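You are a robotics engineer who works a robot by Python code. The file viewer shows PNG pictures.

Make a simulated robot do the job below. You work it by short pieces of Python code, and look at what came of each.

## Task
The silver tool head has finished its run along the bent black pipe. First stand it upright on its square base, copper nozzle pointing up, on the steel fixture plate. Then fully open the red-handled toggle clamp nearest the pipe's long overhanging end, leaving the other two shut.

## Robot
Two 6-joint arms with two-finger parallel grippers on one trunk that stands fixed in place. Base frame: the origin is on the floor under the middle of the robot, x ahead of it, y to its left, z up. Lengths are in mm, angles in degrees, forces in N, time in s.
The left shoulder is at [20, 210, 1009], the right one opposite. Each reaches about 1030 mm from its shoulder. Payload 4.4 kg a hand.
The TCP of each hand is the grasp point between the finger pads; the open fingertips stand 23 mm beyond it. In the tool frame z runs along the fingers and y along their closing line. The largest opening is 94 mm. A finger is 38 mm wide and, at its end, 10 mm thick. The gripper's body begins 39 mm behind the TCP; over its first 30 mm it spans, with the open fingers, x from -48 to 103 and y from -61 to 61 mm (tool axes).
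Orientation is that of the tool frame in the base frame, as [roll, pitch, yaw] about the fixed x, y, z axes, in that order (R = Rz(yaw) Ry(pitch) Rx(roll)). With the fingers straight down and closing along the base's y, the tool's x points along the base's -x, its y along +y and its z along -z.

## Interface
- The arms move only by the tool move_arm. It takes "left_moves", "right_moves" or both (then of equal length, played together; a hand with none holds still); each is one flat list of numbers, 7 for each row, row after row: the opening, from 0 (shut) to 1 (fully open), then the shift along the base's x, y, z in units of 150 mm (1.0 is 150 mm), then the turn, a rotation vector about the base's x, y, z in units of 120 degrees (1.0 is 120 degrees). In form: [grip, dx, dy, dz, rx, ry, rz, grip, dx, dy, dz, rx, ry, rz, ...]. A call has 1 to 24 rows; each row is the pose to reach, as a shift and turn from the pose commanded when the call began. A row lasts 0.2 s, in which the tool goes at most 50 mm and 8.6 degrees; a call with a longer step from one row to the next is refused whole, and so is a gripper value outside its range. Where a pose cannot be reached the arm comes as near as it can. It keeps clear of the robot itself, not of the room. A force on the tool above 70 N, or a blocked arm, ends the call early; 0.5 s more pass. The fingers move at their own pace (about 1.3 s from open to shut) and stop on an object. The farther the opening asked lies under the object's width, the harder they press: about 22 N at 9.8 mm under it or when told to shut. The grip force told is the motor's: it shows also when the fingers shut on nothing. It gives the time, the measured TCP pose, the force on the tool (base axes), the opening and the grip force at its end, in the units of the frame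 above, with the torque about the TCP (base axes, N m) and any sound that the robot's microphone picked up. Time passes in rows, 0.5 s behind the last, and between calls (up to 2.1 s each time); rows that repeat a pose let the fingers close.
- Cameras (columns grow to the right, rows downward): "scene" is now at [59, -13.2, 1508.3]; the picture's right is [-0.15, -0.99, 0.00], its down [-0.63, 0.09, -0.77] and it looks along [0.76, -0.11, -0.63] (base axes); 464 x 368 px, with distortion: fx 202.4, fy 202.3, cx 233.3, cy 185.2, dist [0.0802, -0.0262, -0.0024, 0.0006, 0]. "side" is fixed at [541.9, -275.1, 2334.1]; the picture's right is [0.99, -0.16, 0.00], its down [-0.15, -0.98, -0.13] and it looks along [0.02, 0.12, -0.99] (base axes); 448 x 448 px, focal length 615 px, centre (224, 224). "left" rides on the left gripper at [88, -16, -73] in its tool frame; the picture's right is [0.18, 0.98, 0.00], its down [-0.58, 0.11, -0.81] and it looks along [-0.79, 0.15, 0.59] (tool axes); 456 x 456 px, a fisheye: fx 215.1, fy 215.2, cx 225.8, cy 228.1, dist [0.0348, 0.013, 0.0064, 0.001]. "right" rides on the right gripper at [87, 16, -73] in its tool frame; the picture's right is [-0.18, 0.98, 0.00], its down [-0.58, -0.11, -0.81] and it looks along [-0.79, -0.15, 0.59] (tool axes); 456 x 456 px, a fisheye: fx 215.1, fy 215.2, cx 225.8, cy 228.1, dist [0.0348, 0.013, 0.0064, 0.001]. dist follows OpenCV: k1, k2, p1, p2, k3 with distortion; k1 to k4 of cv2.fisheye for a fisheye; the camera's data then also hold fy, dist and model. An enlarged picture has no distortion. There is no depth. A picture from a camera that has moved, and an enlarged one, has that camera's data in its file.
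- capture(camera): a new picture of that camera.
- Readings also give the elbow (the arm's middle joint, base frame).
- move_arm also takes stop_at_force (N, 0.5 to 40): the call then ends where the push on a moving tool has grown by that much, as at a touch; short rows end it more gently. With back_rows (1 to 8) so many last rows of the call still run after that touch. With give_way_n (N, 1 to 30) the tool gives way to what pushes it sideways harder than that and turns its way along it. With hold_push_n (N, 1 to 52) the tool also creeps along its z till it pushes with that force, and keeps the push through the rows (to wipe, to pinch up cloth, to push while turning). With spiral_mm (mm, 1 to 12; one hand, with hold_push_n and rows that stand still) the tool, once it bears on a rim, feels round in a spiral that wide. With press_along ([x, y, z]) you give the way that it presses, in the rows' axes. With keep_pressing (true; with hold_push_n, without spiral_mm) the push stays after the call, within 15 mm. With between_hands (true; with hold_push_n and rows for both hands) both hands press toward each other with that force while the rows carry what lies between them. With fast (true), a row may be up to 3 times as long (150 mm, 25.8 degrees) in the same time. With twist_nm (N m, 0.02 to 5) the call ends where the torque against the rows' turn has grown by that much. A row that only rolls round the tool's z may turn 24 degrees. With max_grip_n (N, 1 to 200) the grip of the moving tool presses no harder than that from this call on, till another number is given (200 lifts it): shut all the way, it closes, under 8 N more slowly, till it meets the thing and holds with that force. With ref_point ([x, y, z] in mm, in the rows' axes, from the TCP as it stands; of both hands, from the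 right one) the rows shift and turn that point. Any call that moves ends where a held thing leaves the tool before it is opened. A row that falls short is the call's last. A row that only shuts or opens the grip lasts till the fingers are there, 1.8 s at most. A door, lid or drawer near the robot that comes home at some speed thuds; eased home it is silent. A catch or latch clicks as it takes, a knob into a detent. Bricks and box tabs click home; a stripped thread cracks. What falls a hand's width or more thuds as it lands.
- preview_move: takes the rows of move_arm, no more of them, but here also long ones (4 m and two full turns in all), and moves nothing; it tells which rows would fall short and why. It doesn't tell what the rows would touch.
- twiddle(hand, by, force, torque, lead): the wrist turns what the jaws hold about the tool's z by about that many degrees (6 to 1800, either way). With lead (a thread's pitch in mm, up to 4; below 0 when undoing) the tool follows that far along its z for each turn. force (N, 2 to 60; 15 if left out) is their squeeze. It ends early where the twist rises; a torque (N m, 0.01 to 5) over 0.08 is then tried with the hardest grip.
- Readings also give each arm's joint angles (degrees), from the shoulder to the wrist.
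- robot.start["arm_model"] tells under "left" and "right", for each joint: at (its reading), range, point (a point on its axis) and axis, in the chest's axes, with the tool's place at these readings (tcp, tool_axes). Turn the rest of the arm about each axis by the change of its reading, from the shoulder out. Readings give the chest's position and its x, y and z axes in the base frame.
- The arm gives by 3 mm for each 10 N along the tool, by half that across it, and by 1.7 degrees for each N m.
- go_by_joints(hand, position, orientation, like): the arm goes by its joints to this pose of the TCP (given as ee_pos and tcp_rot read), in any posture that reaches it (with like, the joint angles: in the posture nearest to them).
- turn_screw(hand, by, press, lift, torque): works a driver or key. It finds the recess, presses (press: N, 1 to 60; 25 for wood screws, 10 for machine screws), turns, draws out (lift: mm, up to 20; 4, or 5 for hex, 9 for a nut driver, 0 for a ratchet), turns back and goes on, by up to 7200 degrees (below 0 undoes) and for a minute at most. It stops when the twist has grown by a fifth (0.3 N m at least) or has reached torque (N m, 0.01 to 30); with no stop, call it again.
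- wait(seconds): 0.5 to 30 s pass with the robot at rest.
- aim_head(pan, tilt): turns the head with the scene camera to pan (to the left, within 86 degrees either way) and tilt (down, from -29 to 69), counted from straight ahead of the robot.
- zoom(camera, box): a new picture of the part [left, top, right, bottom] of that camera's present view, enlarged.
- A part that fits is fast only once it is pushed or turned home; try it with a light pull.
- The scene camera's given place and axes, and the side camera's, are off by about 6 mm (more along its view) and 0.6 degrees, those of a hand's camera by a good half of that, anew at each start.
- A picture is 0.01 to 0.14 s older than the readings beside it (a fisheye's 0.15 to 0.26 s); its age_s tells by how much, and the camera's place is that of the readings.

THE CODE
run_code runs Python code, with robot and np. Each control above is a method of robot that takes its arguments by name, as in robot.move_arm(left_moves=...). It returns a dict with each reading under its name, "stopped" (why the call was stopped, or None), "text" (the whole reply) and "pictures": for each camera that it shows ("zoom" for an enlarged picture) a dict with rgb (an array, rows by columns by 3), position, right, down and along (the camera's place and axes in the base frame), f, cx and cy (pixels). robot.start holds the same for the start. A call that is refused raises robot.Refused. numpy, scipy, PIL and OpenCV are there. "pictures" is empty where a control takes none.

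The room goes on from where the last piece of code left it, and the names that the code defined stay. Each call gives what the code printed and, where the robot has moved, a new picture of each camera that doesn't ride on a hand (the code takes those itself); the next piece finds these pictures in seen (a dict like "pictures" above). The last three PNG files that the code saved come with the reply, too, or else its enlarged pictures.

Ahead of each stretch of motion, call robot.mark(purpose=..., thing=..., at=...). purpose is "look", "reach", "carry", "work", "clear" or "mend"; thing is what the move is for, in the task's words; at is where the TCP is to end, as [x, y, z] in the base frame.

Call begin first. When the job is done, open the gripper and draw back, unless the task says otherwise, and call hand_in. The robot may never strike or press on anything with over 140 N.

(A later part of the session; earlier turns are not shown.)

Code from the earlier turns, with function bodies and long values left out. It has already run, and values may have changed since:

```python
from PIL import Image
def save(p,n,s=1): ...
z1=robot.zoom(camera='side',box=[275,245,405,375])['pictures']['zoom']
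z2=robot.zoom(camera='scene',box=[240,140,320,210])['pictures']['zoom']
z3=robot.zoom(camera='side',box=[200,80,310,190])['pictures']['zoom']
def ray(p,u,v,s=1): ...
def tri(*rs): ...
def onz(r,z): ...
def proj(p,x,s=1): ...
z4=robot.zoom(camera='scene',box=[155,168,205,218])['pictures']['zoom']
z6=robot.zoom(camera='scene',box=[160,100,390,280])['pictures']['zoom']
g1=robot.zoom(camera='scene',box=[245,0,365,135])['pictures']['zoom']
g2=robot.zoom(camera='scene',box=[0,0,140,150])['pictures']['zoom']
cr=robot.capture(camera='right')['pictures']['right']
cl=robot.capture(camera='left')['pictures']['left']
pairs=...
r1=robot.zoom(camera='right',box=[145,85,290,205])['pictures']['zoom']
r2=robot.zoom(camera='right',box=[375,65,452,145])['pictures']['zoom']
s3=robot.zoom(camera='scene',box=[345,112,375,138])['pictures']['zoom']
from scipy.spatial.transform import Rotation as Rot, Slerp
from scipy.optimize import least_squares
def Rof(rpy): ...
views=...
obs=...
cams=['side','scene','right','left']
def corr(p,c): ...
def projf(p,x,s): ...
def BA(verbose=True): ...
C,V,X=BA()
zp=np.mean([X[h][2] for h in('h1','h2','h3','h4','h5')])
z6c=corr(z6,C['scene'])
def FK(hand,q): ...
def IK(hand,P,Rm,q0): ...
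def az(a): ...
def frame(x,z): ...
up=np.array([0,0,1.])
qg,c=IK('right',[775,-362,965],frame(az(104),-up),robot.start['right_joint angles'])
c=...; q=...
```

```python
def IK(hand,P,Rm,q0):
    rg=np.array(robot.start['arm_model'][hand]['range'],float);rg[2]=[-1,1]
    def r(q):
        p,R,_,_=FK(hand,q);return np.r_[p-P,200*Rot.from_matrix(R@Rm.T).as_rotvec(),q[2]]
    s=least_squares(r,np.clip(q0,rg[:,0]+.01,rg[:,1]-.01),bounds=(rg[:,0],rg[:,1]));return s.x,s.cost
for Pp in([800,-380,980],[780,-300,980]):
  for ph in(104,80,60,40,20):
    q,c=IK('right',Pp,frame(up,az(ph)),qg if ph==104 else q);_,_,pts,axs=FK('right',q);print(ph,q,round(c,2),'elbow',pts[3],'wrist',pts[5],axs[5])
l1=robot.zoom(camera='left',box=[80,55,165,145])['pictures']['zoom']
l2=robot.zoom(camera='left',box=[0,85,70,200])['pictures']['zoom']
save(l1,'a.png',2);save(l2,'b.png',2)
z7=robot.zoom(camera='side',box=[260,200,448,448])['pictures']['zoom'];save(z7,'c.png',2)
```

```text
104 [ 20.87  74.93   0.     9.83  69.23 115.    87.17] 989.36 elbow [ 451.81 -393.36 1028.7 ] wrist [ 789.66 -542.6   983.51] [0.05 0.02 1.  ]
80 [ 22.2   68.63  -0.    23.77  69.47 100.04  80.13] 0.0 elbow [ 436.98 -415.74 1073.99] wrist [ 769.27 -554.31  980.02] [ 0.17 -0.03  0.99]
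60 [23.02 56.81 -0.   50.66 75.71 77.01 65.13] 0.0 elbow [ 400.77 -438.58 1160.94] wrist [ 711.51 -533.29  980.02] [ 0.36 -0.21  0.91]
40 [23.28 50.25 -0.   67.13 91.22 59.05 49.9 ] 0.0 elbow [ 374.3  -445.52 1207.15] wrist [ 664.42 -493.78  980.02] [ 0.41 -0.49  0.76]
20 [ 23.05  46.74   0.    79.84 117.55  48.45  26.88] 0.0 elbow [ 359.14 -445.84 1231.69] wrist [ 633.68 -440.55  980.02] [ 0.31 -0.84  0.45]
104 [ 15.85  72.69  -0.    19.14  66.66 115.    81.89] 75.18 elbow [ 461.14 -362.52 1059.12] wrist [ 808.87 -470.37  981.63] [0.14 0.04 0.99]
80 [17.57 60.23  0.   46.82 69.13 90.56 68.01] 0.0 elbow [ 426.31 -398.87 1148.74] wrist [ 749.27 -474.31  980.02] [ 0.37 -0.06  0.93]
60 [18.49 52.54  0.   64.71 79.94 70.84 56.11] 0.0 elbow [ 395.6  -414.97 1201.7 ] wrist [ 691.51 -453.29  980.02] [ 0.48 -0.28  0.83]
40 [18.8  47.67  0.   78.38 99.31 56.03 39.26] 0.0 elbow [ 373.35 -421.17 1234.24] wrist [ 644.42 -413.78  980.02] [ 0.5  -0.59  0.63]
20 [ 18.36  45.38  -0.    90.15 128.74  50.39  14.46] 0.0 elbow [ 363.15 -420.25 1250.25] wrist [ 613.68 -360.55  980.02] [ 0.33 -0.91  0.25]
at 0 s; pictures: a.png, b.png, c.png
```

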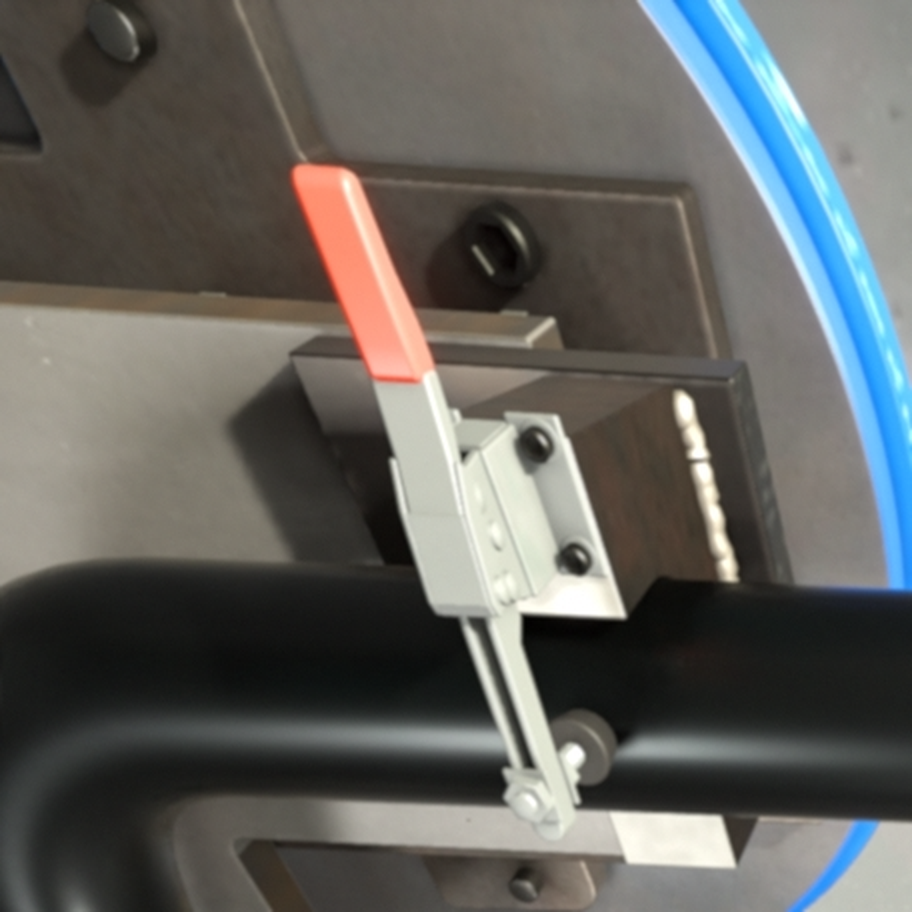

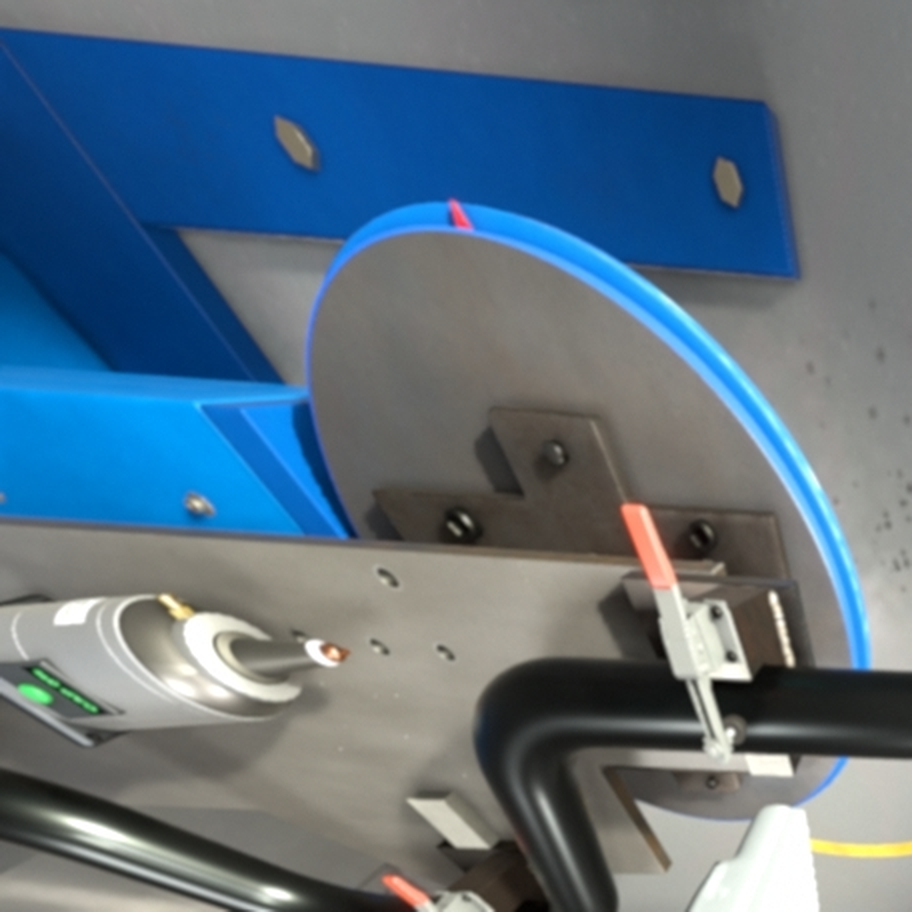

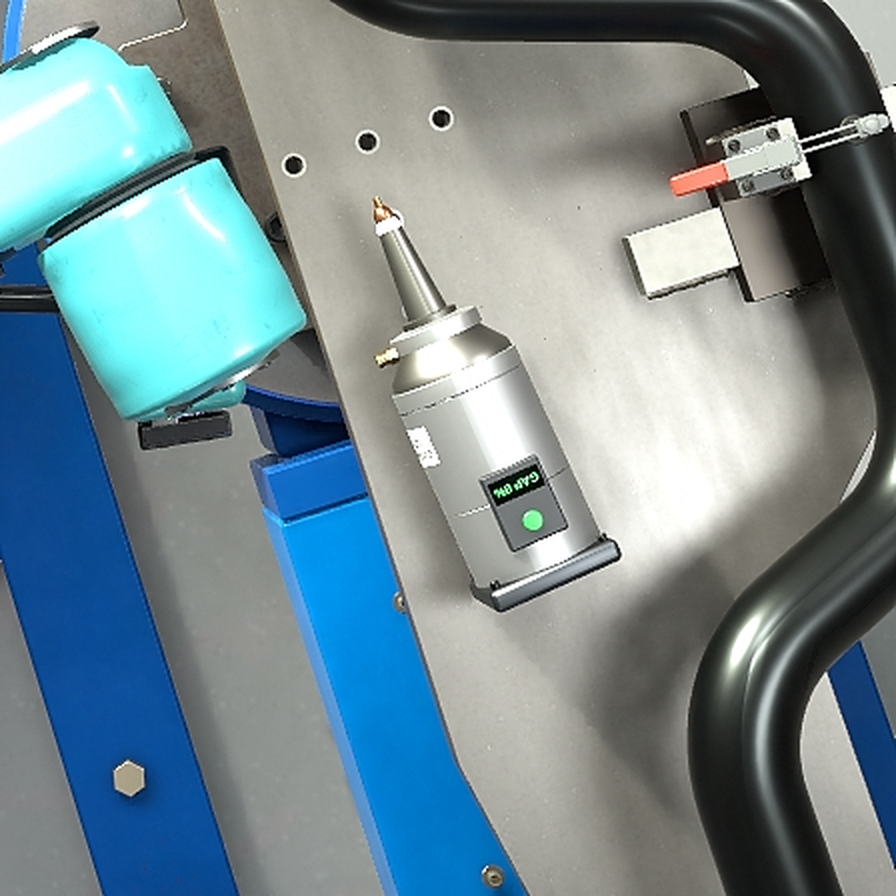

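```python
views.update({'l1':(l1,'left',2),'l2':(l2,'left',2),'z7':(z7,'side',2)})
obs['tip']['l2']=(346,653);obs['button']['l2']=(35,693)
obs['h1'].update(l2=(387,577),z7=(293,164));obs['h3'].update(l2=(445,653),z7=(367,141));obs['h4'].update(z7=(441,117));obs['h2'].update(l2=(379,646));obs['h2'].pop('z1')
obs['block1'].pop('r1');obs['block1']['l2']=(446,797);obs['block2']['l2']=(407,798)
obs['spindle']['l1']=(526,802);obs['tfL']['l1']=(486,606);obs['tfR']['l1']=(431,603)
obs['cs3']={'z4':(358,407),'l1':(535,443)};obs['cs4']={'z4':(351,343),'l1':(572,559)}
obs['seamL']={'z3':(311,279),'z4':(357,283),'l1':(456,514)};obs['seamR']={'z3':(322,320),'z4':(411,275),'l1':(411,512)}
obs['redSL']={'z3':(230,317),'z4':(378,362),'l1':(421,380)};obs['redSR']={'z3':(239,350),'z4':(424,357),'l1':(373,378)}
obs['redEL']={'z3':(119,353),'z4':(388,465),'l1':(343,169)};obs['redER']={'z3':(127,384),'z4':(436,459),'l1':(294,167)}
C,V,X=BA()
zp=np.mean([X[h][2] for h in('h1','h2','h3','h4','h5')]);print('plate',zp)
pp=np.array([onz(ray(V['z1'],*uv,2),zp+42) for uv in[(232,447),(466,349),(337,677),(567,578),(390,800),(625,705)]])
print(pp,(pp[::2]+pp[1::2])/2,np.linalg.norm(pp[::2]-pp[1::2],axis=1))
bc=(X['screwN']+X['screwF'])/2;a=X['tip']-bc;print(bc,np.degrees(np.arctan2(a[1],a[0])))
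print([onz(ray(V['z1'],*uv,2),zp+82) for uv in[(440,855),(664,760)]])
print([onz(ray(V['z1'],*uv,2),zp+87) for uv in[(398,604),(505,558),(462,740),(567,693)]])
```

```text
cost 22.6205309431978
side [ 0.38  1.16 -2.65 -0.14 -0.06  0.39]
scene [-1.95  3.85  7.82 -0.72  0.1   0.25]
right [ 0.48  1.58  0.17 -0.06  0.02 -0.01]
left [-0.31 -0.77 -1.71 -0.02  0.11 -0.08]
tip [ 736.62 -204.28  930.6 ] [0.5, 1.3, 0.4, 1.6]
button [ 788.47 -412.35  978.19] [0.4, 1.2, 0.6, 0.9]
brass [ 718.81 -304.87  931.59] [0.8, 1.3, 0.4]
screwN [ 760.78 -446.99  967.33] [0.6, 0.5, 0.6]
screwF [ 830.1  -429.49  966.64] [0.6, 0.6, 0.4]
screwB [ 761.17 -447.65  895.34] [0.7, 0.7]
block1 [ 895.2  -253.82  904.62] [1.5, 2.2, 2.9]
block2 [ 899.88 -291.33  905.6 ] [0.6, 1.2, 0.7, 0.3]
block3 [ 958.12 -244.68  903.13] [1.1, 0.2, 2.5]
block4 [ 961.72 -282.55  904.96] [0.3, 0.5, 0.9]
h1 [ 693.   -171.99  889.51] [1.5, 0.3, 0.2, 1.1, 1.7]
h2 [ 748.31 -218.23  889.03] [0.5, 0.5, 0.4]
h3 [ 742.9  -164.49  889.23] [0.6, 0.2, 1.0, 1.0]
h4 [ 793.74 -156.85  888.45] [0.3, 0.4, 1.1]
h5 [ 753.89 -276.8   889.11] [0.5, 0.5]
cs1 [634.03  96.92 998.91] [0.8, 0.4, 0.9]
cs2 [658.22 100.26 998.77] [0.4, 0.2, 0.3]
spindle [ 696.24  119.41 1047.73] [1.1, 1.7, 1.1, 1.1]
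tfL [ 652.58  119.46 1038.07] [3.4, 2.9, 2.4]
tfR [ 654.78  105.73 1037.56] [1.1, 0.2, 0.6]
cs3 [630.08 122.99 998.61] [0.9, 0.9]
cs4 [654.4  126.19 998.8 ] [0.4, 0.5]
seamL [ 635.25  116.3  1033.76] [0.8, 2.9, 2.0]
seamR [ 637.37  104.88 1032.38] [2.9, 0.9, 1.2]
redSL [ 613.29  112.09 1026.05] [2.5, 3.1, 2.7]
redSR [ 614.73  102.06 1025.76] [4.1, 2.2, 1.0]
redEL [ 581.12  107.74 1023.71] [2.7, 1.5, 0.8]
redER [ 582.58   97.95 1023.03] [2.9, 1.7, 0.7]
plate 889.0654784554265
[[ 724.8 -328.4  931.1]
 [ 806.5 -309.4  931.1]
 [ 745.3 -407.   931.1]
 [ 825.3 -387.9  931.1]
 [ 755.1 -448.4  931.1]
 [ 836.2 -431.   931.1]] [[ 765.65 -318.9   931.1 ]
 [ 785.3  -397.45  931.1 ]
 [ 795.65 -439.7   931.1 ]] [83.88 82.25 82.95]
[ 795.44 -438.24  966.99] 104.11336983921811
[array([ 761.5, -462.8,  971.1]), array([ 836.7, -445.4,  971.1])]
[array([ 762. , -383.6,  976.1]), array([ 798. , -375. ,  976.1]), array([ 774.1, -428.4,  976.1]), array([ 809.4, -419.5,  976.1])]
at 0 s; pictures: none, as the robot has not moved
```

```python
last=robot.start
def pose(hand,r=None):
    r=r or last;return np.array(r[hand+'_ee_pos'],float),Rof(r[hand+'_tcp_rot']).as_matrix()
def row(g,dp,rv): return [float(g),*(np.array(dp)/150).tolist(),*(np.degrees(rv)/120).tolist()]
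def ease(n):
    t=np.arange(1,n+1)/n;return 0.5-0.5*np.cos(np.pi*t)
def bez(pts,t):
    pts=[np.array(p,float) for p in pts]
    while len(pts)>1: pts=[a*(1-t)+b*t for a,b in zip(pts,pts[1:])]
    return pts[0]
def check(rows):
    a=np.vstack([np.zeros(7),np.array(rows).reshape(-1,7)])
    dp=np.linalg.norm(np.diff(a[:,1:4],axis=0),axis=1)*150
    Rs=Rot.from_rotvec(np.radians(a[:,4:]*120));dr=np.degrees((Rs[1:]*Rs[:-1].inv()).magnitude())
    print('rows',len(dp),'max step',dp.max().round(1),dr.max().round(1))
def show(r,h):
    print(r['stopped'],*[f"{k}={r[h+'_'+k]}" for k in('ee_pos','tcp_rot','force','wrist_torque','gripper_width','finger_force','joint angles')],sep='\n ')
a0=az(104.1);B0=np.array([799.3,-454.5,931]);G=B0+88*a0
P0,R0=pose('right');Rg=frame(a0,-up);H=np.array([G[0],G[1],1035.])
rv=Rot.from_matrix(Rg@R0.T).as_rotvec()
rows=sum([row(1,bez([P0,H+[0,0,130],H],t)-P0,rv*t) for t in ease(15)],[]);check(rows)
print(robot.preview_move(right_moves=rows)['text'])
robot.mark(purpose='reach',thing='silver tool head',at=[float(G[0]),float(G[1]),943.])
last=robot.move_arm(right_moves=rows);show(last,'right')
cr=robot.capture(camera='right')['pictures']['right'];save(cr,'a.png',2)
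r3=robot.zoom(camera='right',box=[120,20,330,230])['pictures']['zoom'];save(r3,'b.png',2)
```

```text
rows 15 max step 39.4 7.9
every row is in reach
None
 ee_pos=[777.8, -369.8, 1034.5]
 tcp_rot=[-180.0, -0.2, 104.1]
 force=[0.2, 0.4, -0.4]
 wrist_torque=[0.05, 0.03, 0.0]
 gripper_width=94.0
 finger_force=0.0
 joint angles=[1.2, 50.0, 0.0, 53.5, -20.4, 76.9, 79.4]
at 3 s; pictures: scene, side, a.png, b.png
```

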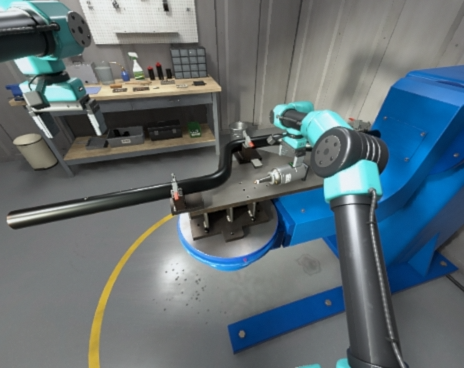

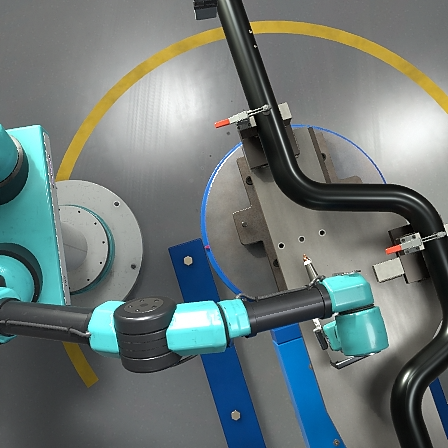

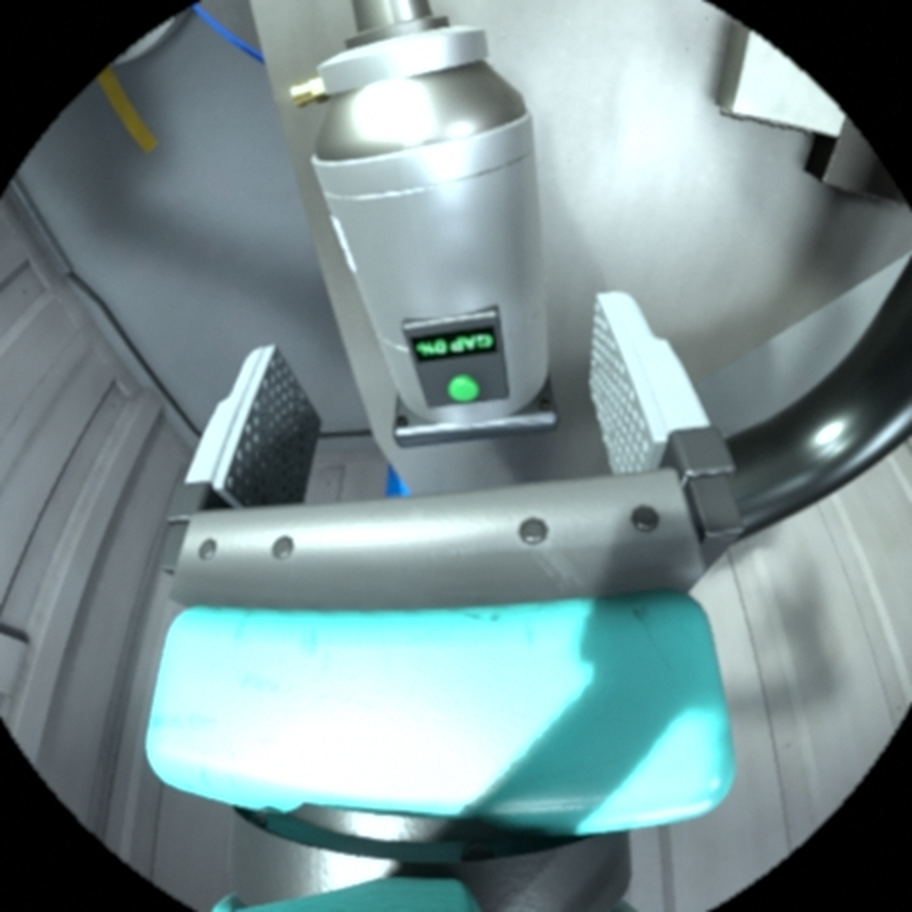

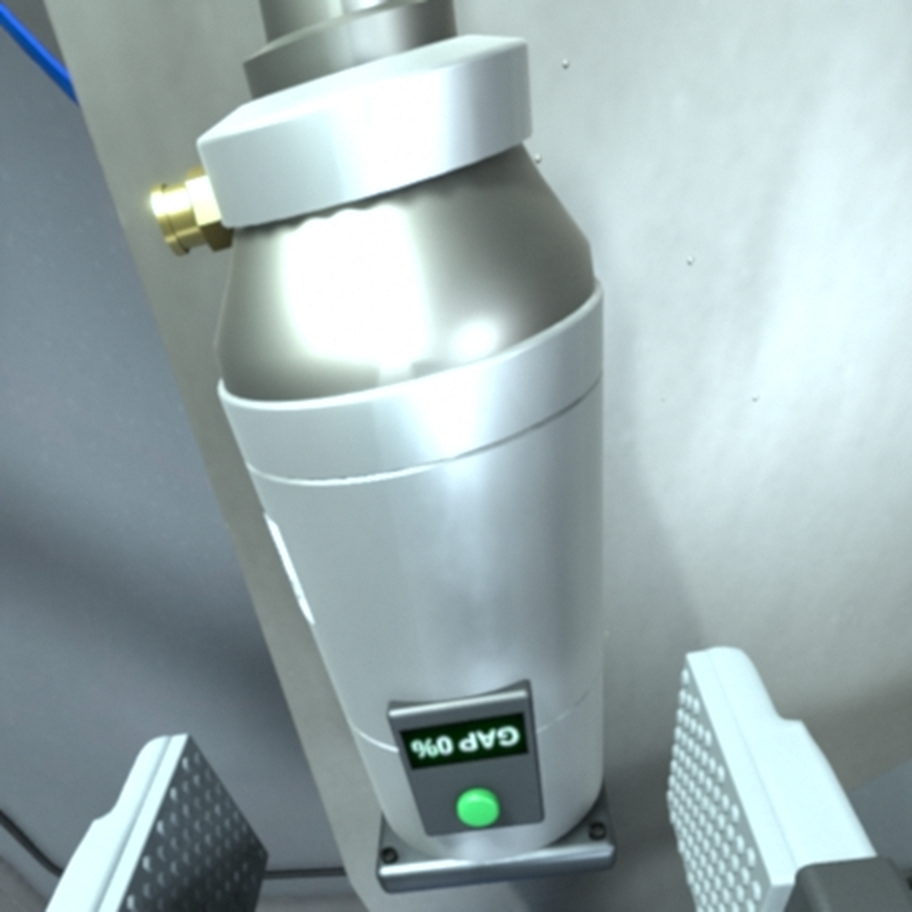

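```python
views['r3']=(r3,'right',2)
r3c=corr(r3,C['right'])
for n in('button','screwN','screwF','brass'):print(n,projf(r3c,X[n],2))
obs['button']['r3']=(478,809);obs['screwN']['r3']=(388,855);obs['screwF']['r3']=(598,830);obs['brass']['r3']=(161,220)
obs['d1']={'z1':(398,604),'r3':(389,714),'r1':(287,617),'z2':(598,293)}
obs['d2']={'z1':(505,558),'r3':(528,692),'r1':(329,681),'z2':(544,249)}
obs['d3']={'z1':(463,740),'r3':(427,835),'r1':(195,652),'z2':(686,266)}
obs['d4']={'z1':(567,693),'r3':(543,822),'r1':(237,713),'z2':(632,224)}
C,V,X=BA()
zp=np.mean([X[h][2] for h in('h1','h2','h3','h4','h5')]);print('plate',zp)
# cylinder fit from silhouettes
sil=[('r3',(220,392)),('r3',(247,465)),('r3',(353,730)),('r3',(603,295)),('r3',(603,380)),('r3',(603,690)),('z1',(232,447)),('z1',(466,349)),('z1',(335,677)),('z1',(567,578)),('r1',(236,515)),('r1',(400,438)),('r1',(445,641)),('z2',(440,285)),('z2',(545,259)),('z2',(500,468)),('z2',(630,431))]
def rs(x):
    p=G+az(14.1)*x[0]+up*x[1];a=az(104.1+x[2])
    o=[]
    for v,uv in sil:
        c,d=ray(V[v],*uv,2);n=np.cross(d,a);n/=np.linalg.norm(n);o.append(abs((p-c)@n)-x[3])
    return o
s=least_squares(rs,[0,0,0,41]);print(s.x,s.fun)
for n in('button','screwN','screwF','tip','d1','d2'):print(n,(X[n]-B0)@a0,(X[n]-B0)@az(14.1),X[n][2])
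```

```text
button [484.68 813.5 ]
screwN [395.33 858.68]
screwF [603.95 831.08]
brass [174.89 232.86]
cost 32.467968025121905
side [ 0.11  1.22 -0.59 -0.09 -0.07  0.4 ]
scene [-2.64  4.51  8.32 -0.66  0.08  0.33]
right [ 1.75  2.   -0.08 -0.02  0.04 -0.04]
left [-0.27 -0.74 -1.9  -0.03  0.12 -0.06]
tip [ 735.89 -202.94  931.67] [0.5, 1.5, 0.7, 1.6]
button [ 787.69 -410.59  978.82] [0.6, 0.8, 0.5, 0.8, 0.6]
brass [ 718.1  -303.25  932.6 ] [0.5, 1.5, 0.3, 0.2]
screwN [ 759.92 -445.11  968.06] [0.5, 0.7, 0.6, 0.8]
screwF [ 828.94 -427.65  968.01] [0.7, 1.5, 0.4, 0.7]
screwB [ 761.31 -446.4   895.24] [0.8, 0.8]
block1 [ 894.03 -252.37  905.83] [1.5, 2.2, 3.0]
block2 [ 898.7  -289.78  906.79] [0.7, 1.0, 0.8, 0.1]
block3 [ 956.74 -243.28  904.5 ] [1.1, 0.1, 2.7]
block4 [ 960.32 -281.04  906.3 ] [0.4, 0.4, 0.9]
h1 [ 692.39 -170.68  890.62] [1.3, 0.4, 0.3, 1.1, 1.7]
h2 [ 747.65 -216.86  890.08] [0.5, 0.5, 0.3]
h3 [ 742.19 -163.21  890.39] [0.5, 0.2, 1.0, 1.0]
h4 [ 792.81 -155.58  889.76] [0.3, 0.4, 1.1]
h5 [ 753.44 -275.37  889.85] [0.4, 0.4]
cs1 [ 633.51   97.59 1000.06] [0.8, 0.4, 0.8]
cs2 [657.65 100.91 999.95] [0.4, 0.3, 0.5]
spindle [ 695.59  119.98 1048.77] [1.0, 1.9, 1.1, 1.2]
tfL [ 652.03  120.05 1039.13] [3.5, 2.9, 2.3]
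tfR [ 654.25  106.35 1038.59] [1.1, 0.2, 0.7]
cs3 [629.6  123.61 999.79] [0.9, 0.9]
cs4 [ 653.84  126.79 1000.01] [0.4, 0.4]
seamL [ 634.76  116.9  1034.8 ] [0.9, 2.9, 2.0]
seamR [ 636.87  105.52 1033.41] [2.9, 1.0, 1.2]
redSL [ 612.85  112.72 1027.1 ] [2.5, 3.1, 2.6]
redSR [ 614.3   102.71 1026.78] [4.1, 2.2, 1.0]
redEL [ 580.77  108.38 1024.72] [2.6, 1.5, 0.7]
redER [ 582.22   98.62 1024.03] [3.0, 1.6, 0.8]
d1 [ 762.01 -382.22  974.46] [2.0, 1.3, 2.4, 2.5]
d2 [ 797.27 -373.59  974.33] [0.6, 0.6, 2.1, 2.0]
d3 [ 773.3  -426.72  974.87] [1.5, 0.9, 3.7, 1.8]
d4 [ 808.52 -418.1   974.95] [0.9, 0.7, 7.3, 2.7]
plate 890.1399175212231
[-0.23 -0.69 -0.08 41.45] [ 0.28  0.62  0.12  0.24  0.27  0.47 -0.23  0.14 -0.4  -0.69 -0.67 -0.18 -0.32  0.19 -0.45  0.05  0.56]
button 45.414055906310786 -0.5660324550668655 978.8227752936604
screwN 18.70197604882725 -35.90691202386886 968.0579164410289
screwF 18.8172762791921 35.29062991166904 968.014296381652
tip 259.4318156010138 -0.21453744453241055 931.6657002173263
d1 79.18239445629557 -18.55823018412359 974.4587823112525
d2 78.96874303614139 17.7433972837391 974.3337288634111
at 3 s; pictures: none, as the robot has not moved
```

```python
Pc=H.copy();Rc=Rg.copy()
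T=np.array([G[0]-0.2,G[1]+0.3,942.5])
rows=sum([row(1,(T-Pc)*t,np.zeros(3)) for t in ease(7)],[])
last=robot.move_arm(right_moves=rows);show(last,'right');Pc=T
if last['stopped'] is None and np.linalg.norm(last['right_force'])<4:
    last=robot.move_arm(right_moves=row(0,[0,0,0],np.zeros(3)));show(last,'right')
cr=robot.capture(camera='right')['pictures']['right'];save(cr,'a.png',2)
save(robot.zoom(camera='scene',box=[240,130,330,210])['pictures']['zoom'],'b.png',2)
```

```text
None
 ee_pos=[777.3, -369.0, 943.0]
 tcp_rot=[179.9, -0.2, 104.1]
 force=[-0.2, -0.4, 0.0]
 wrist_torque=[0.0, -0.01, -0.02]
 gripper_width=94.0
 finger_force=0.1
 joint angles=[3.6, 52.8, 0.0, 61.4, -21.7, 66.1, 81.2]
None
 ee_pos=[778.6, -368.9, 942.0]
 tcp_rot=[-180.0, -0.3, 104.1]
 force=[-1.9, 0.5, 0.3]
 wrist_torque=[-0.05, -0.3, 0.04]
 gripper_width=82.6
 finger_force=21.9
 joint angles=[3.5, 53.0, 0.0, 61.1, -21.7, 66.3, 81.1]
at 6 s; pictures: scene, side, a.png, b.png
```

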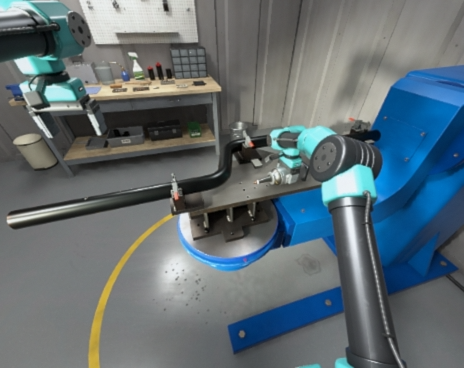

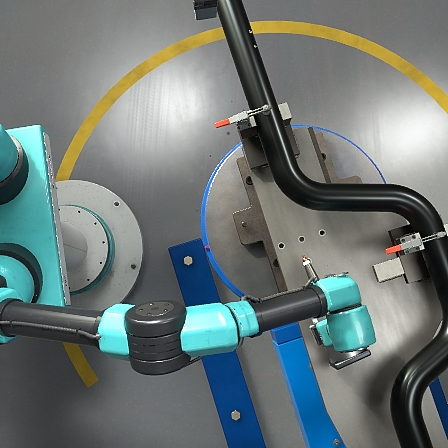

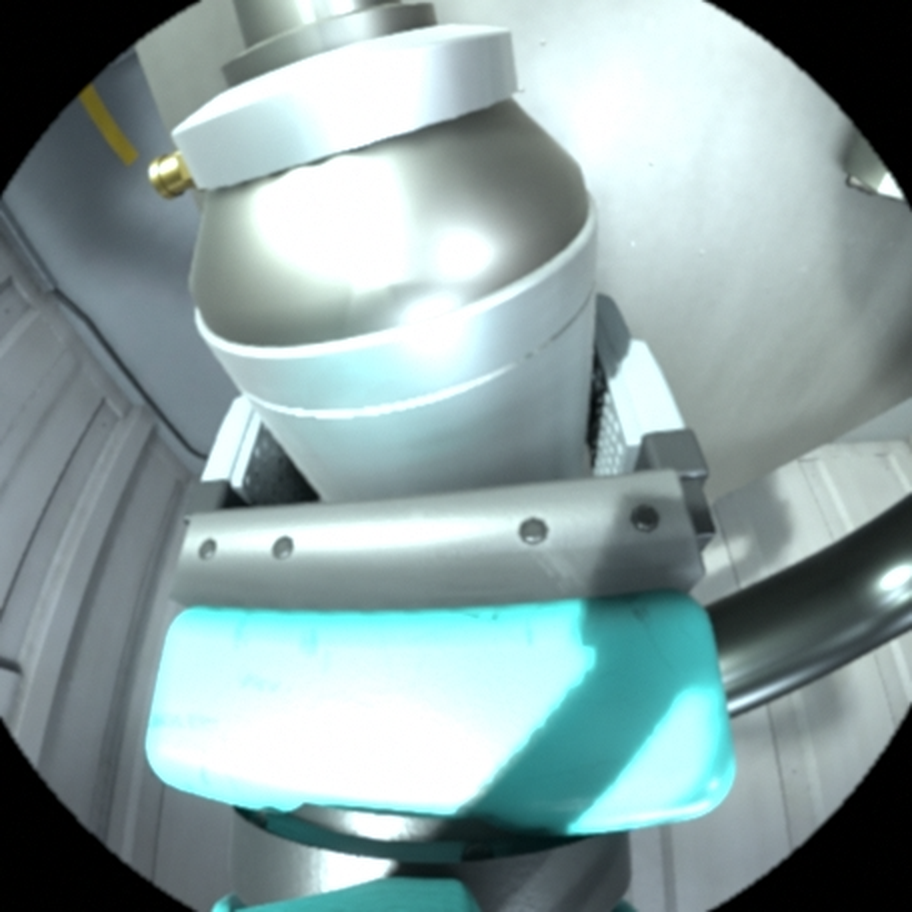

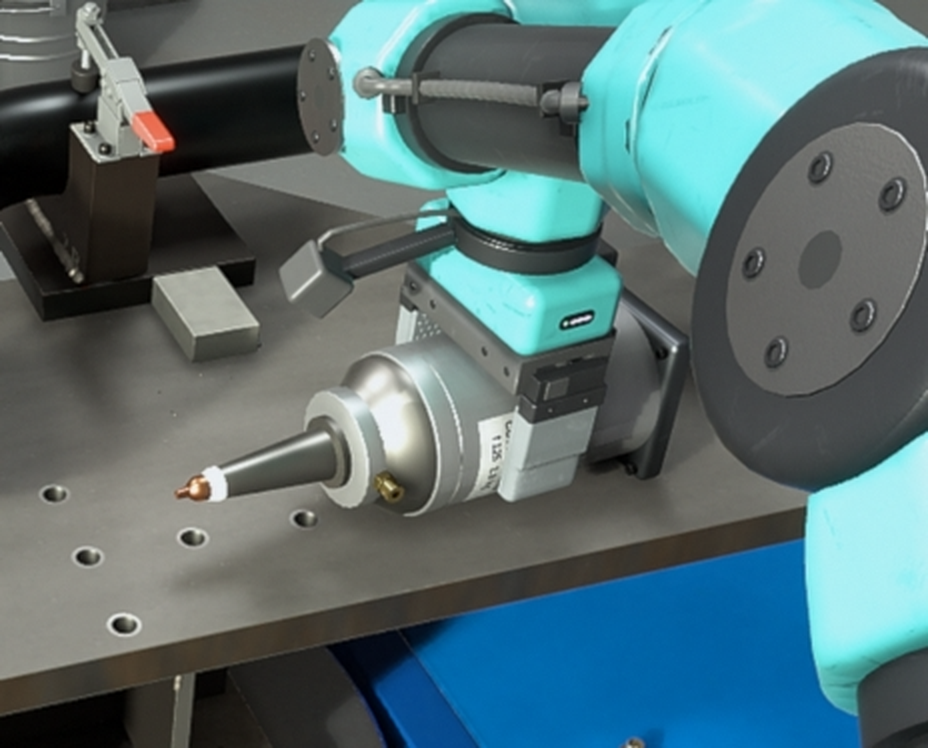

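```python
cg=cr
robot.mark(purpose='carry',thing='silver tool head',at=[790.,-365.,977.])
rows=sum([row(0,np.array([0,0,35.])*t,np.zeros(3)) for t in ease(5)],[])
last=robot.move_arm(right_moves=rows);show(last,'right');Pc=Pc+[0,0,35]
cr=robot.capture(camera='right')['pictures']['right'];save(cr,'a.png',2)
save(robot.zoom(camera='scene',box=[240,130,330,210])['pictures']['zoom'],'b.png',2)
```

```text
None
 ee_pos=[778.1, -369.3, 976.8]
 tcp_rot=[-180.0, -0.5, 104.2]
 force=[-0.5, 0.5, -18.9]
 wrist_torque=[0.06, 0.06, 0.08]
 gripper_width=81.9
 finger_force=20.5
 joint angles=[2.7, 51.6, 0.0, 58.8, -21.0, 70.1, 80.5]
at 8 s; pictures: scene, side, a.png, b.png
```

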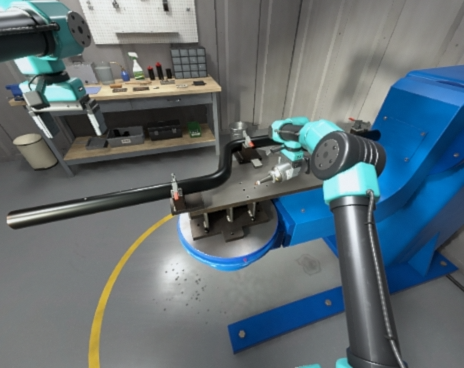

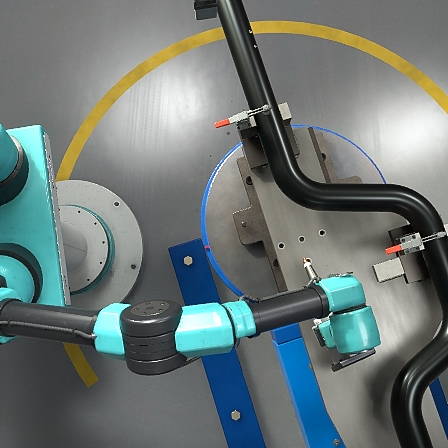

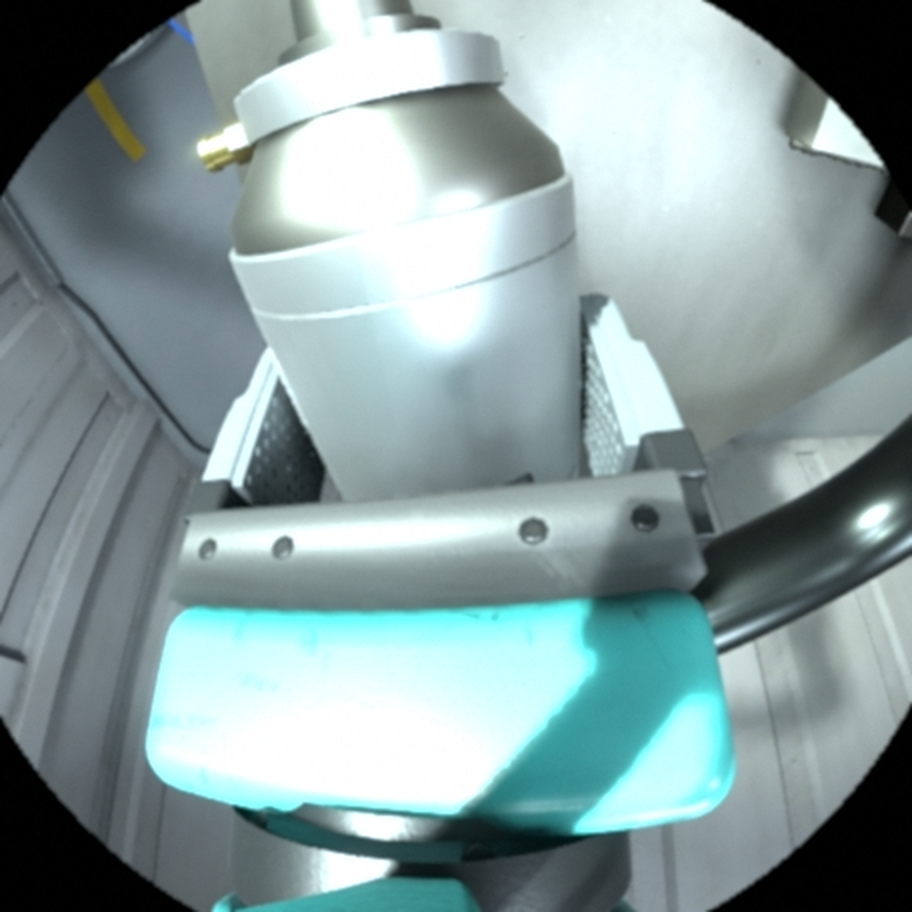

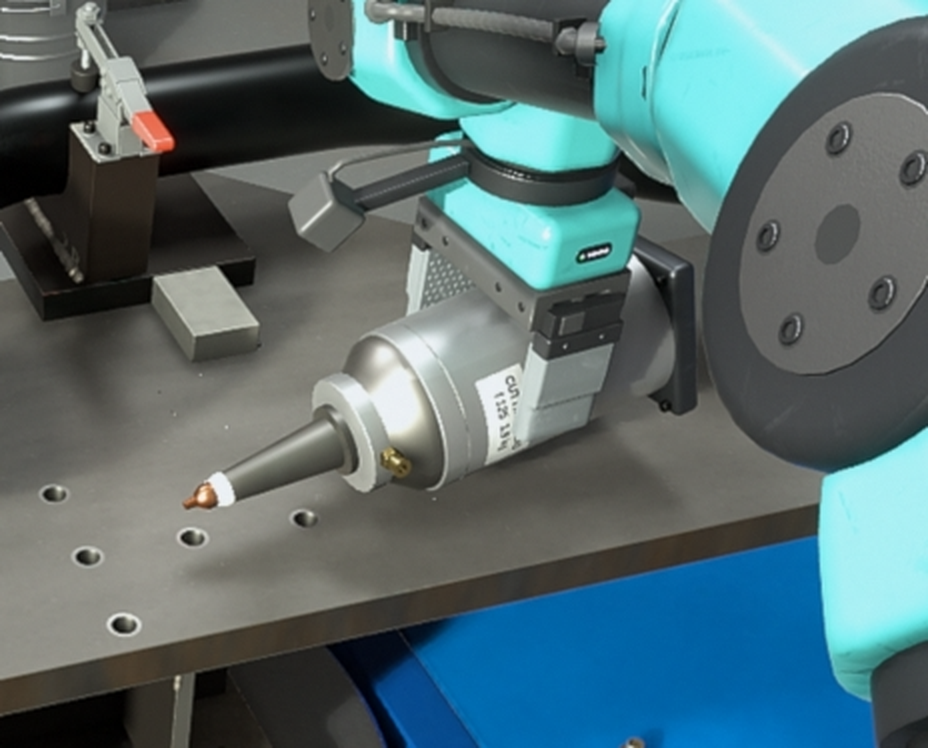

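```python
print(last['text'])
m1=corr(robot.zoom(camera='scene',box=[250,145,315,197])['pictures']['zoom'],C['scene'])
m2=corr(robot.zoom(camera='right',box=[85,10,335,260])['pictures']['zoom'],C['right'])
m3=corr(robot.zoom(camera='side',box=[275,245,405,375])['pictures']['zoom'],C['side'])
save(m1,'a.png',2);save(m2,'b.png',2);save(m3,'c.png',2)
```

```text
time: 7.8
left_ee_pos: [592.6, 291.2, 1292.7]
left_tcp_rot: [180.0, 0.1, 180.0]
left_force: [0.8, 0.1, 0.5]
left_wrist_torque: [0.02, 0.01, 0.02]
left_gripper_width: 93.9
left_finger_force: 0.1
left_joint angles: [-14.7, 20.2, 0.0, 74.0, -19.4, 91.0, 15.2]
left_elbow: [214.7, 307.4, 1423.1]
right_ee_pos: [778.1, -369.3, 976.8]
right_tcp_rot: [-180.0, -0.5, 104.2]
right_force: [-0.5, 0.5, -18.9]
right_wrist_torque: [0.06, 0.06, 0.08]
right_gripper_width: 81.9
right_finger_force: 20.5
right_joint angles: [2.7, 51.6, 0.0, 58.8, -21.0, 70.1, 80.5]
right_elbow: [411.3, -314.1, 1244.2]
right joints allow a turn about the tool's z of: [90.0, -250.0]
chest position: [0.2, -1.1, 1008.2]
chest axes: [[1.0, 0.0, -0.0003], [0.0, 1.0, 0.0001], [0.0003, -0.0001, 1.0]]
head pan, tilt: [-8.5, 39.4]
at 8 s; pictures: a.png, b.png, c.png
```

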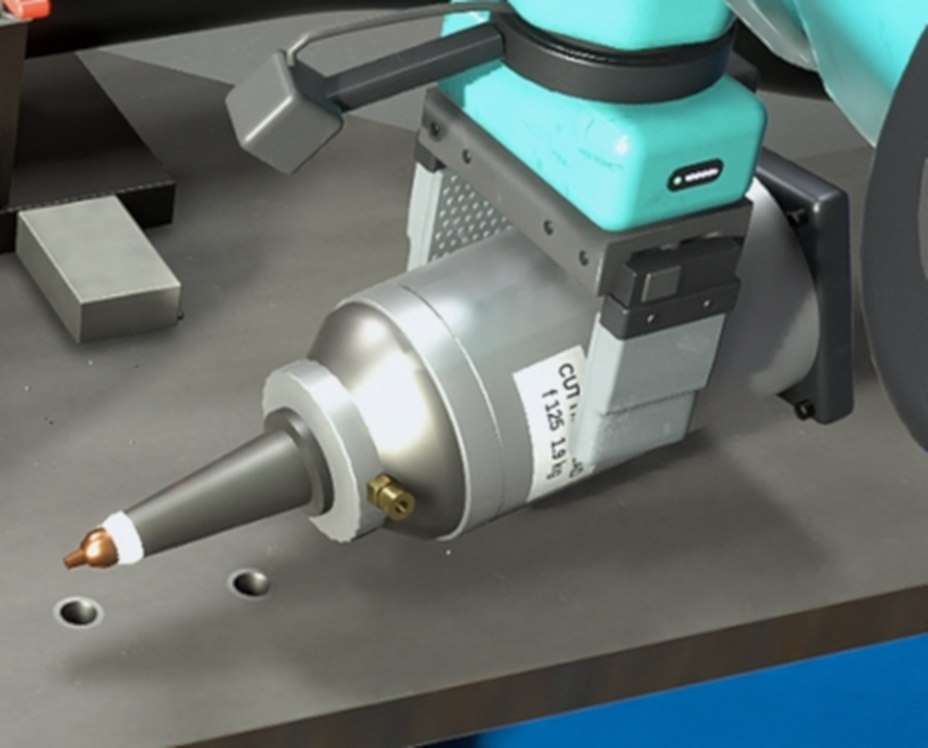

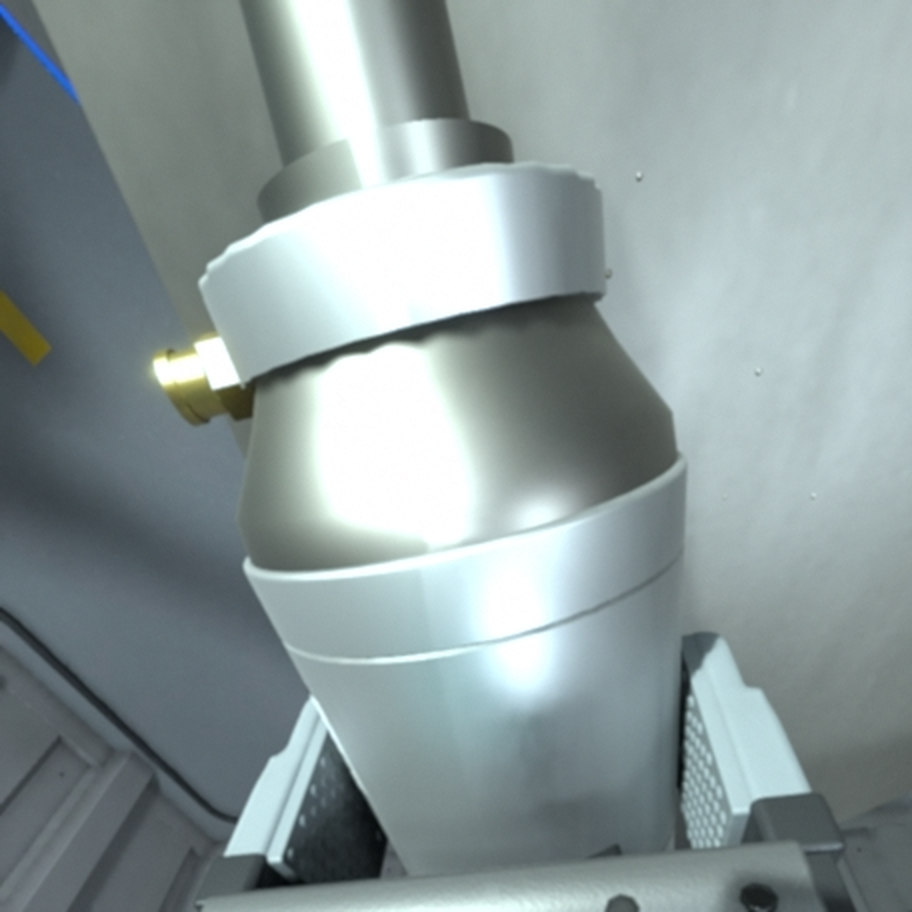

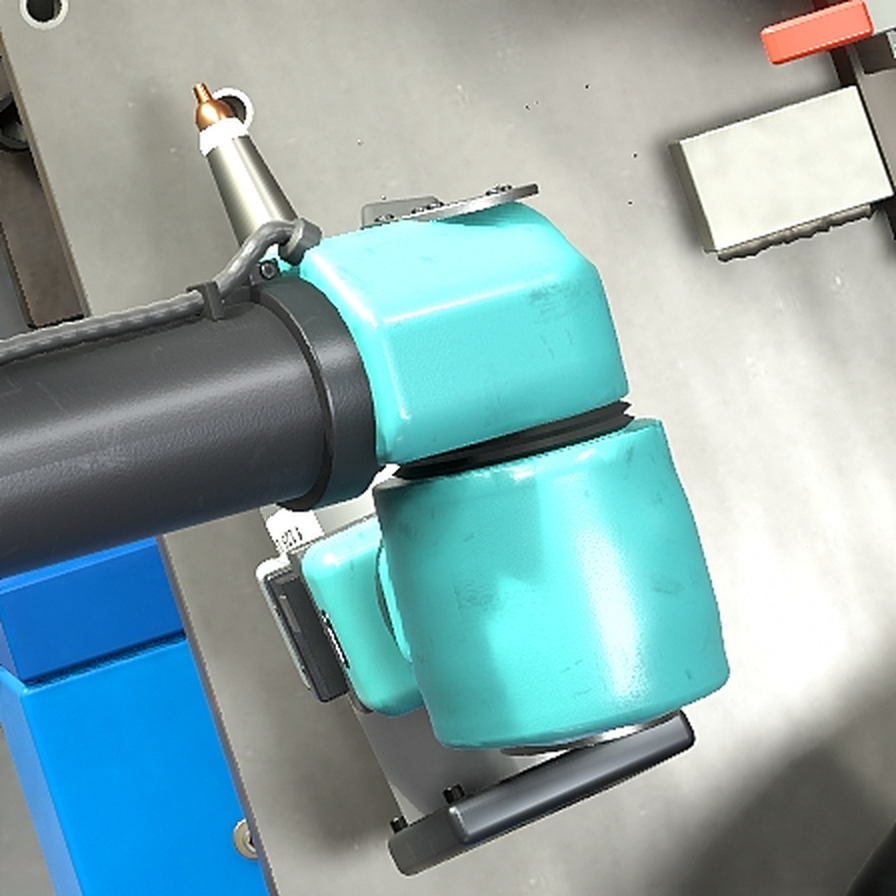

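```python
O0=B0+a0*1.5+[0,0,0.5]-az(14.1)*0.3;Ro0=frame(a0,-up)
Xh={n:Ro0.T@(X[n]-O0) for n in('tip','brass','screwN','screwF','screwB','button','d1','d2','d3','d4')}
Xh['screwFB']=Xh['screwB']*[1,-1,1]
print(Xh)
def fit(ob,O,Ro):
    def f(x):
        R=Rot.from_rotvec(x[3:]).as_matrix()@Ro
        return np.concatenate([projf(p,O+x[:3]+R@Xh[n],2)-uv for p,n,uv in ob])
    s=least_squares(f,np.zeros(6));print('res',s.fun.round(1))
    return O+s.x[:3],Rot.from_rotvec(s.x[3:]).as_matrix()@Ro
O,Ro=fit([(m1,'tip',(68,562)),(m3,'tip',(199,86)),(m1,'brass',(401,506)),(m2,'brass',(175,388)),(m1,'screwB',(803,408)),(m1,'screwN',(797,215)),(m3,'screwN',(452,790)),(m3,'screwB',(398,821))],O0,Ro0)
P,R=pose('right');print(O,Ro)
Ot=R.T@(O-P);Rt=R.T@Ro;print('in tool',Ot,np.degrees(Rot.from_matrix(Rt).as_rotvec()))
for n in('button','d1','d3'):print(n,Ot+Rt@Xh[n])
for s_ in(60,70,80,86,95,105):print(s_,Ot+Rt@[s_,0,0])
print('shoulder low',O+Ro@[140,0,41.5])
```

```text
{'tip': array([257.93,   0.09,  -0.17]), 'brass': array([164.97, -41.61,  -1.1 ]), 'screwN': array([ 17.2 , -35.61, -36.56]), 'screwF': array([ 17.32,  35.59, -36.51]), 'screwB': array([ 15.61, -34.57,  36.26]), 'button': array([ 43.91,  -0.27, -47.32]), 'd1': array([ 77.68, -18.26, -42.96]), 'd2': array([ 77.47,  18.04, -42.83]), 'd3': array([ 31.78, -18.15, -43.37]), 'd4': array([ 31.55,  18.11, -43.45]), 'screwFB': array([15.61, 34.57, 36.26])}
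res [ 0.8 -1.3 -3.1  0.9  0.9 -2.1  0.5 -4.8  2.9  0.9  0.5  1.5  0.7  0.9  4.1  4.5]
[ 796.71 -454.28  970.09] [[-0.24  0.96 -0.11]
 [ 0.95  0.22 -0.21]
 [-0.18 -0.15 -0.97]]
in tool [-87.    -2.81   5.95] [  8.92 -10.91   0.84]
button [-35.01   4.28 -31.66]
d1 [ -2.15 -14.18 -23.78]
d3 [-47.15 -14.   -32.86]
60 [-28.09  -2.83  17.33]
70 [-18.27  -2.83  19.22]
80 [-8.45 -2.83 21.12]
86 [-2.56 -2.83 22.26]
95 [ 6.27 -2.84 23.96]
105 [16.09 -2.84 25.86]
shoulder low [ 758.45 -329.59  904.43]
at 8 s; pictures: none, as the robot has not moved
```

```python
Xh['screwB']=np.array([17.2,-35.6,35.2]);Xh['screwFB']=np.array([17.2,35.6,35.2])
ob=[(m1,'tip',(68,562)),(m3,'tip',(199,86)),(m1,'brass',(401,506)),(m1,'screwB',(803,408)),(m1,'screwN',(797,215)),(m3,'screwN',(452,790)),(m3,'screwB',(398,821))]
sl=[(m2,(246,570)),(m2,(287,645)),(m2,(400,858)),(m2,(686,465)),(m2,(684,550)),(m2,(676,800))]
def fit2(ob,sl,O,Ro):
    def f(x):
        R=Rot.from_rotvec(x[3:]).as_matrix()@Ro;o=O+x[:3]
        r=list(np.concatenate([projf(p,o+R@Xh[n],2)-uv for p,n,uv in ob]))
        for p,uv in sl:
            c,d=ray(p,*uv,2);n=np.cross(d,R[:,0]);n/=np.linalg.norm(n);r.append(4*(abs((o-c)@n)-41.6))
        return r
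    s=least_squares(f,np.zeros(6));print('res',s.fun.round(1))
    return O+s.x[:3],Rot.from_rotvec(s.x[3:]).as_matrix()@Ro
O,Ro=fit2(ob,sl,O,Ro)
Ot=R.T@(O-P);Rt=R.T@Ro;print('in tool',Ot,np.degrees(Rot.from_matrix(Rt).as_rotvec()),Ot+Rt@[86,0,0])
# profile of the front from the first side picture
for n,uv in dict(ringL0=(247,366),ringL1=(229,341),ringR0=(402,303),ringR1=(391,275),colL=(251,312),colR=(350,271),coneL0=(263,303),coneR0=(335,272),coneL1=(205,141),coneR1=(249,123),cerL=(199,121),cerR=(240,104)).items():
    q=Ro0.T@(onz(ray(V['z1'],*uv,2),931.5)-O0);print(n,q)
print('pipe edge',[onz(ray(V['z7'],*uv,2),985) for uv in[(688,720),(700,650),(735,595),(800,545)]])
c0=az(14.1);E=O0-up*41.5
for psi in(45,50,55,60):
    Rn=frame(a0,-up*np.cos(np.radians(psi))+c0*np.sin(np.radians(psi)));Pn=O0+a0*207-Rn[:,2]*6
    q=last['right_joint angles']
    for th in(0,30,60,90):
        Q=Rot.from_rotvec(c0*np.radians(th)).as_matrix();Pt=E+Q@(Pn-E)
        q,c=IK('right',Pt,Q@Rn,q);_,_,pts,axs=FK('right',q);print(psi,th,Pt,q,round(c,2),'wrist',pts[5])
```

```text
res [-0.3 -1.4 -3.  -0.1 -0.2 -1.9  0.4 -1.7  0.7 -0.2 -2.1 -0.4  0.4 -0.2  2.4  1.5  0.7  0.4  1.   1.4]
in tool [-86.34  -3.09   4.06] [  8.16 -11.34   0.9 ] [-2.03 -2.96 21.  ]
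ringL0 [162.77 -26.07   0.  ]
ringL1 [172.58 -28.15   0.  ]
ringR0 [161.16  29.2    0.  ]
ringR1 [170.93  29.69   0.  ]
colL [178.26 -17.54   0.  ]
colR [177.52  17.84   0.  ]
coneL0 [179.42 -12.72   0.  ]
coneR0 [179.2   13.21   0.  ]
coneL1 [235.52  -8.22   0.  ]
coneR1 [235.06   7.55   0.  ]
cerL [242.31  -7.34   0.  ]
cerR [242.     7.43   0.  ]
pipe edge [array([ 855.1, -538.8,  985. ]), array([ 870. , -500.4,  985. ]), array([ 896.8, -472.4,  985. ]), array([ 940.8, -450.1,  985. ])]
45 0 [ 744.1  -253.39  935.74] [-0.   40.26 -0.   96.43 24.55 -2.43 41.45] 111.46 wrist [ 615.98 -294.55 1050.77]
45 30 [ 756.43 -302.47 1033.11] [ 6.38 36.16 -0.   79.89 38.43 33.04 48.12] 0.0 wrist [ 650.29 -393.64 1141.52]
45 60 [ 778.97 -392.19 1092.14] [17.07 42.11 -0.   56.75 53.72 64.85 61.42] 0.0 wrist [ 683.99 -527.8  1154.74]
45 90 [ 805.67 -498.52 1097.  ] [27.29 59.26 -0.   21.96 72.28 87.66 89.32] 0.0 wrist [ 714.78 -650.4  1097.02]
50 0 [ 743.76 -253.47  935.36] [-0.2  40.32  0.   95.85 33.   -5.02 33.02] 0.0 wrist [ 612.26 -286.49 1049.14]
50 30 [ 756.04 -302.37 1032.78] [ 7.23 35.54  0.   81.69 47.29 29.22 39.49] 0.0 wrist [ 638.4  -390.56 1131.33]
50 60 [ 778.54 -391.95 1091.95] [17.34 40.41  0.   60.89 57.68 59.38 57.63] 0.0 wrist [ 671.05 -520.54 1148.85]
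50 90 [ 805.24 -498.23 1097.  ] [27.26 54.86 -0.   31.7  73.07 81.05 84.17] 0.0 wrist [ 701.45 -641.61 1097.02]
55 0 [ 743.45 -253.55  934.94] [ -0.66  40.26  -0.   103.43   3.76 -16.33  62.46] 0.0 wrist [ 602.83 -288.85 1036.47]
55 30 [ 755.68 -302.24 1032.42] [ 8.4  35.15 -0.   83.21 58.51 26.56 28.38] 0.0 wrist [ 627.43 -386.79 1120.36]
55 60 [ 778.14 -391.68 1091.74] [17.62 38.96  0.   64.63 62.4  54.35 53.24] 0.0 wrist [ 658.95 -512.27 1142.52]
55 90 [ 804.83 -497.9  1097.  ] [27.21 51.56 -0.   38.98 74.58 74.92 80.12] 0.0 wrist [ 688.94 -631.69 1097.02]
60 0 [ 743.18 -253.62  934.5 ] [ -0.01  40.63   0.   106.57  -3.68 -24.41  69.06] 0.0 wrist [ 594.51 -290.94 1023.01]
60 30 [ 755.35 -302.1  1032.04] [  9.13  33.28  -0.   106.48 -64.41 -26.15 147.48] 0.0 wrist [ 617.46 -382.35 1108.69]
60 60 [ 777.78 -391.38 1091.52] [ 17.1   33.7   -0.   100.36 -69.69 -43.82 172.  ] 1120.89 wrist [ 619.05 -471.39 1110.76]
60 90 [ 804.44 -497.54 1097.  ] [ 20.69  37.76   0.    95.93 -51.44 -54.02 172.  ] 8684.61 wrist [ 615.38 -520.27 1063.71]
at 8 s; pictures: none, as the robot has not moved
```

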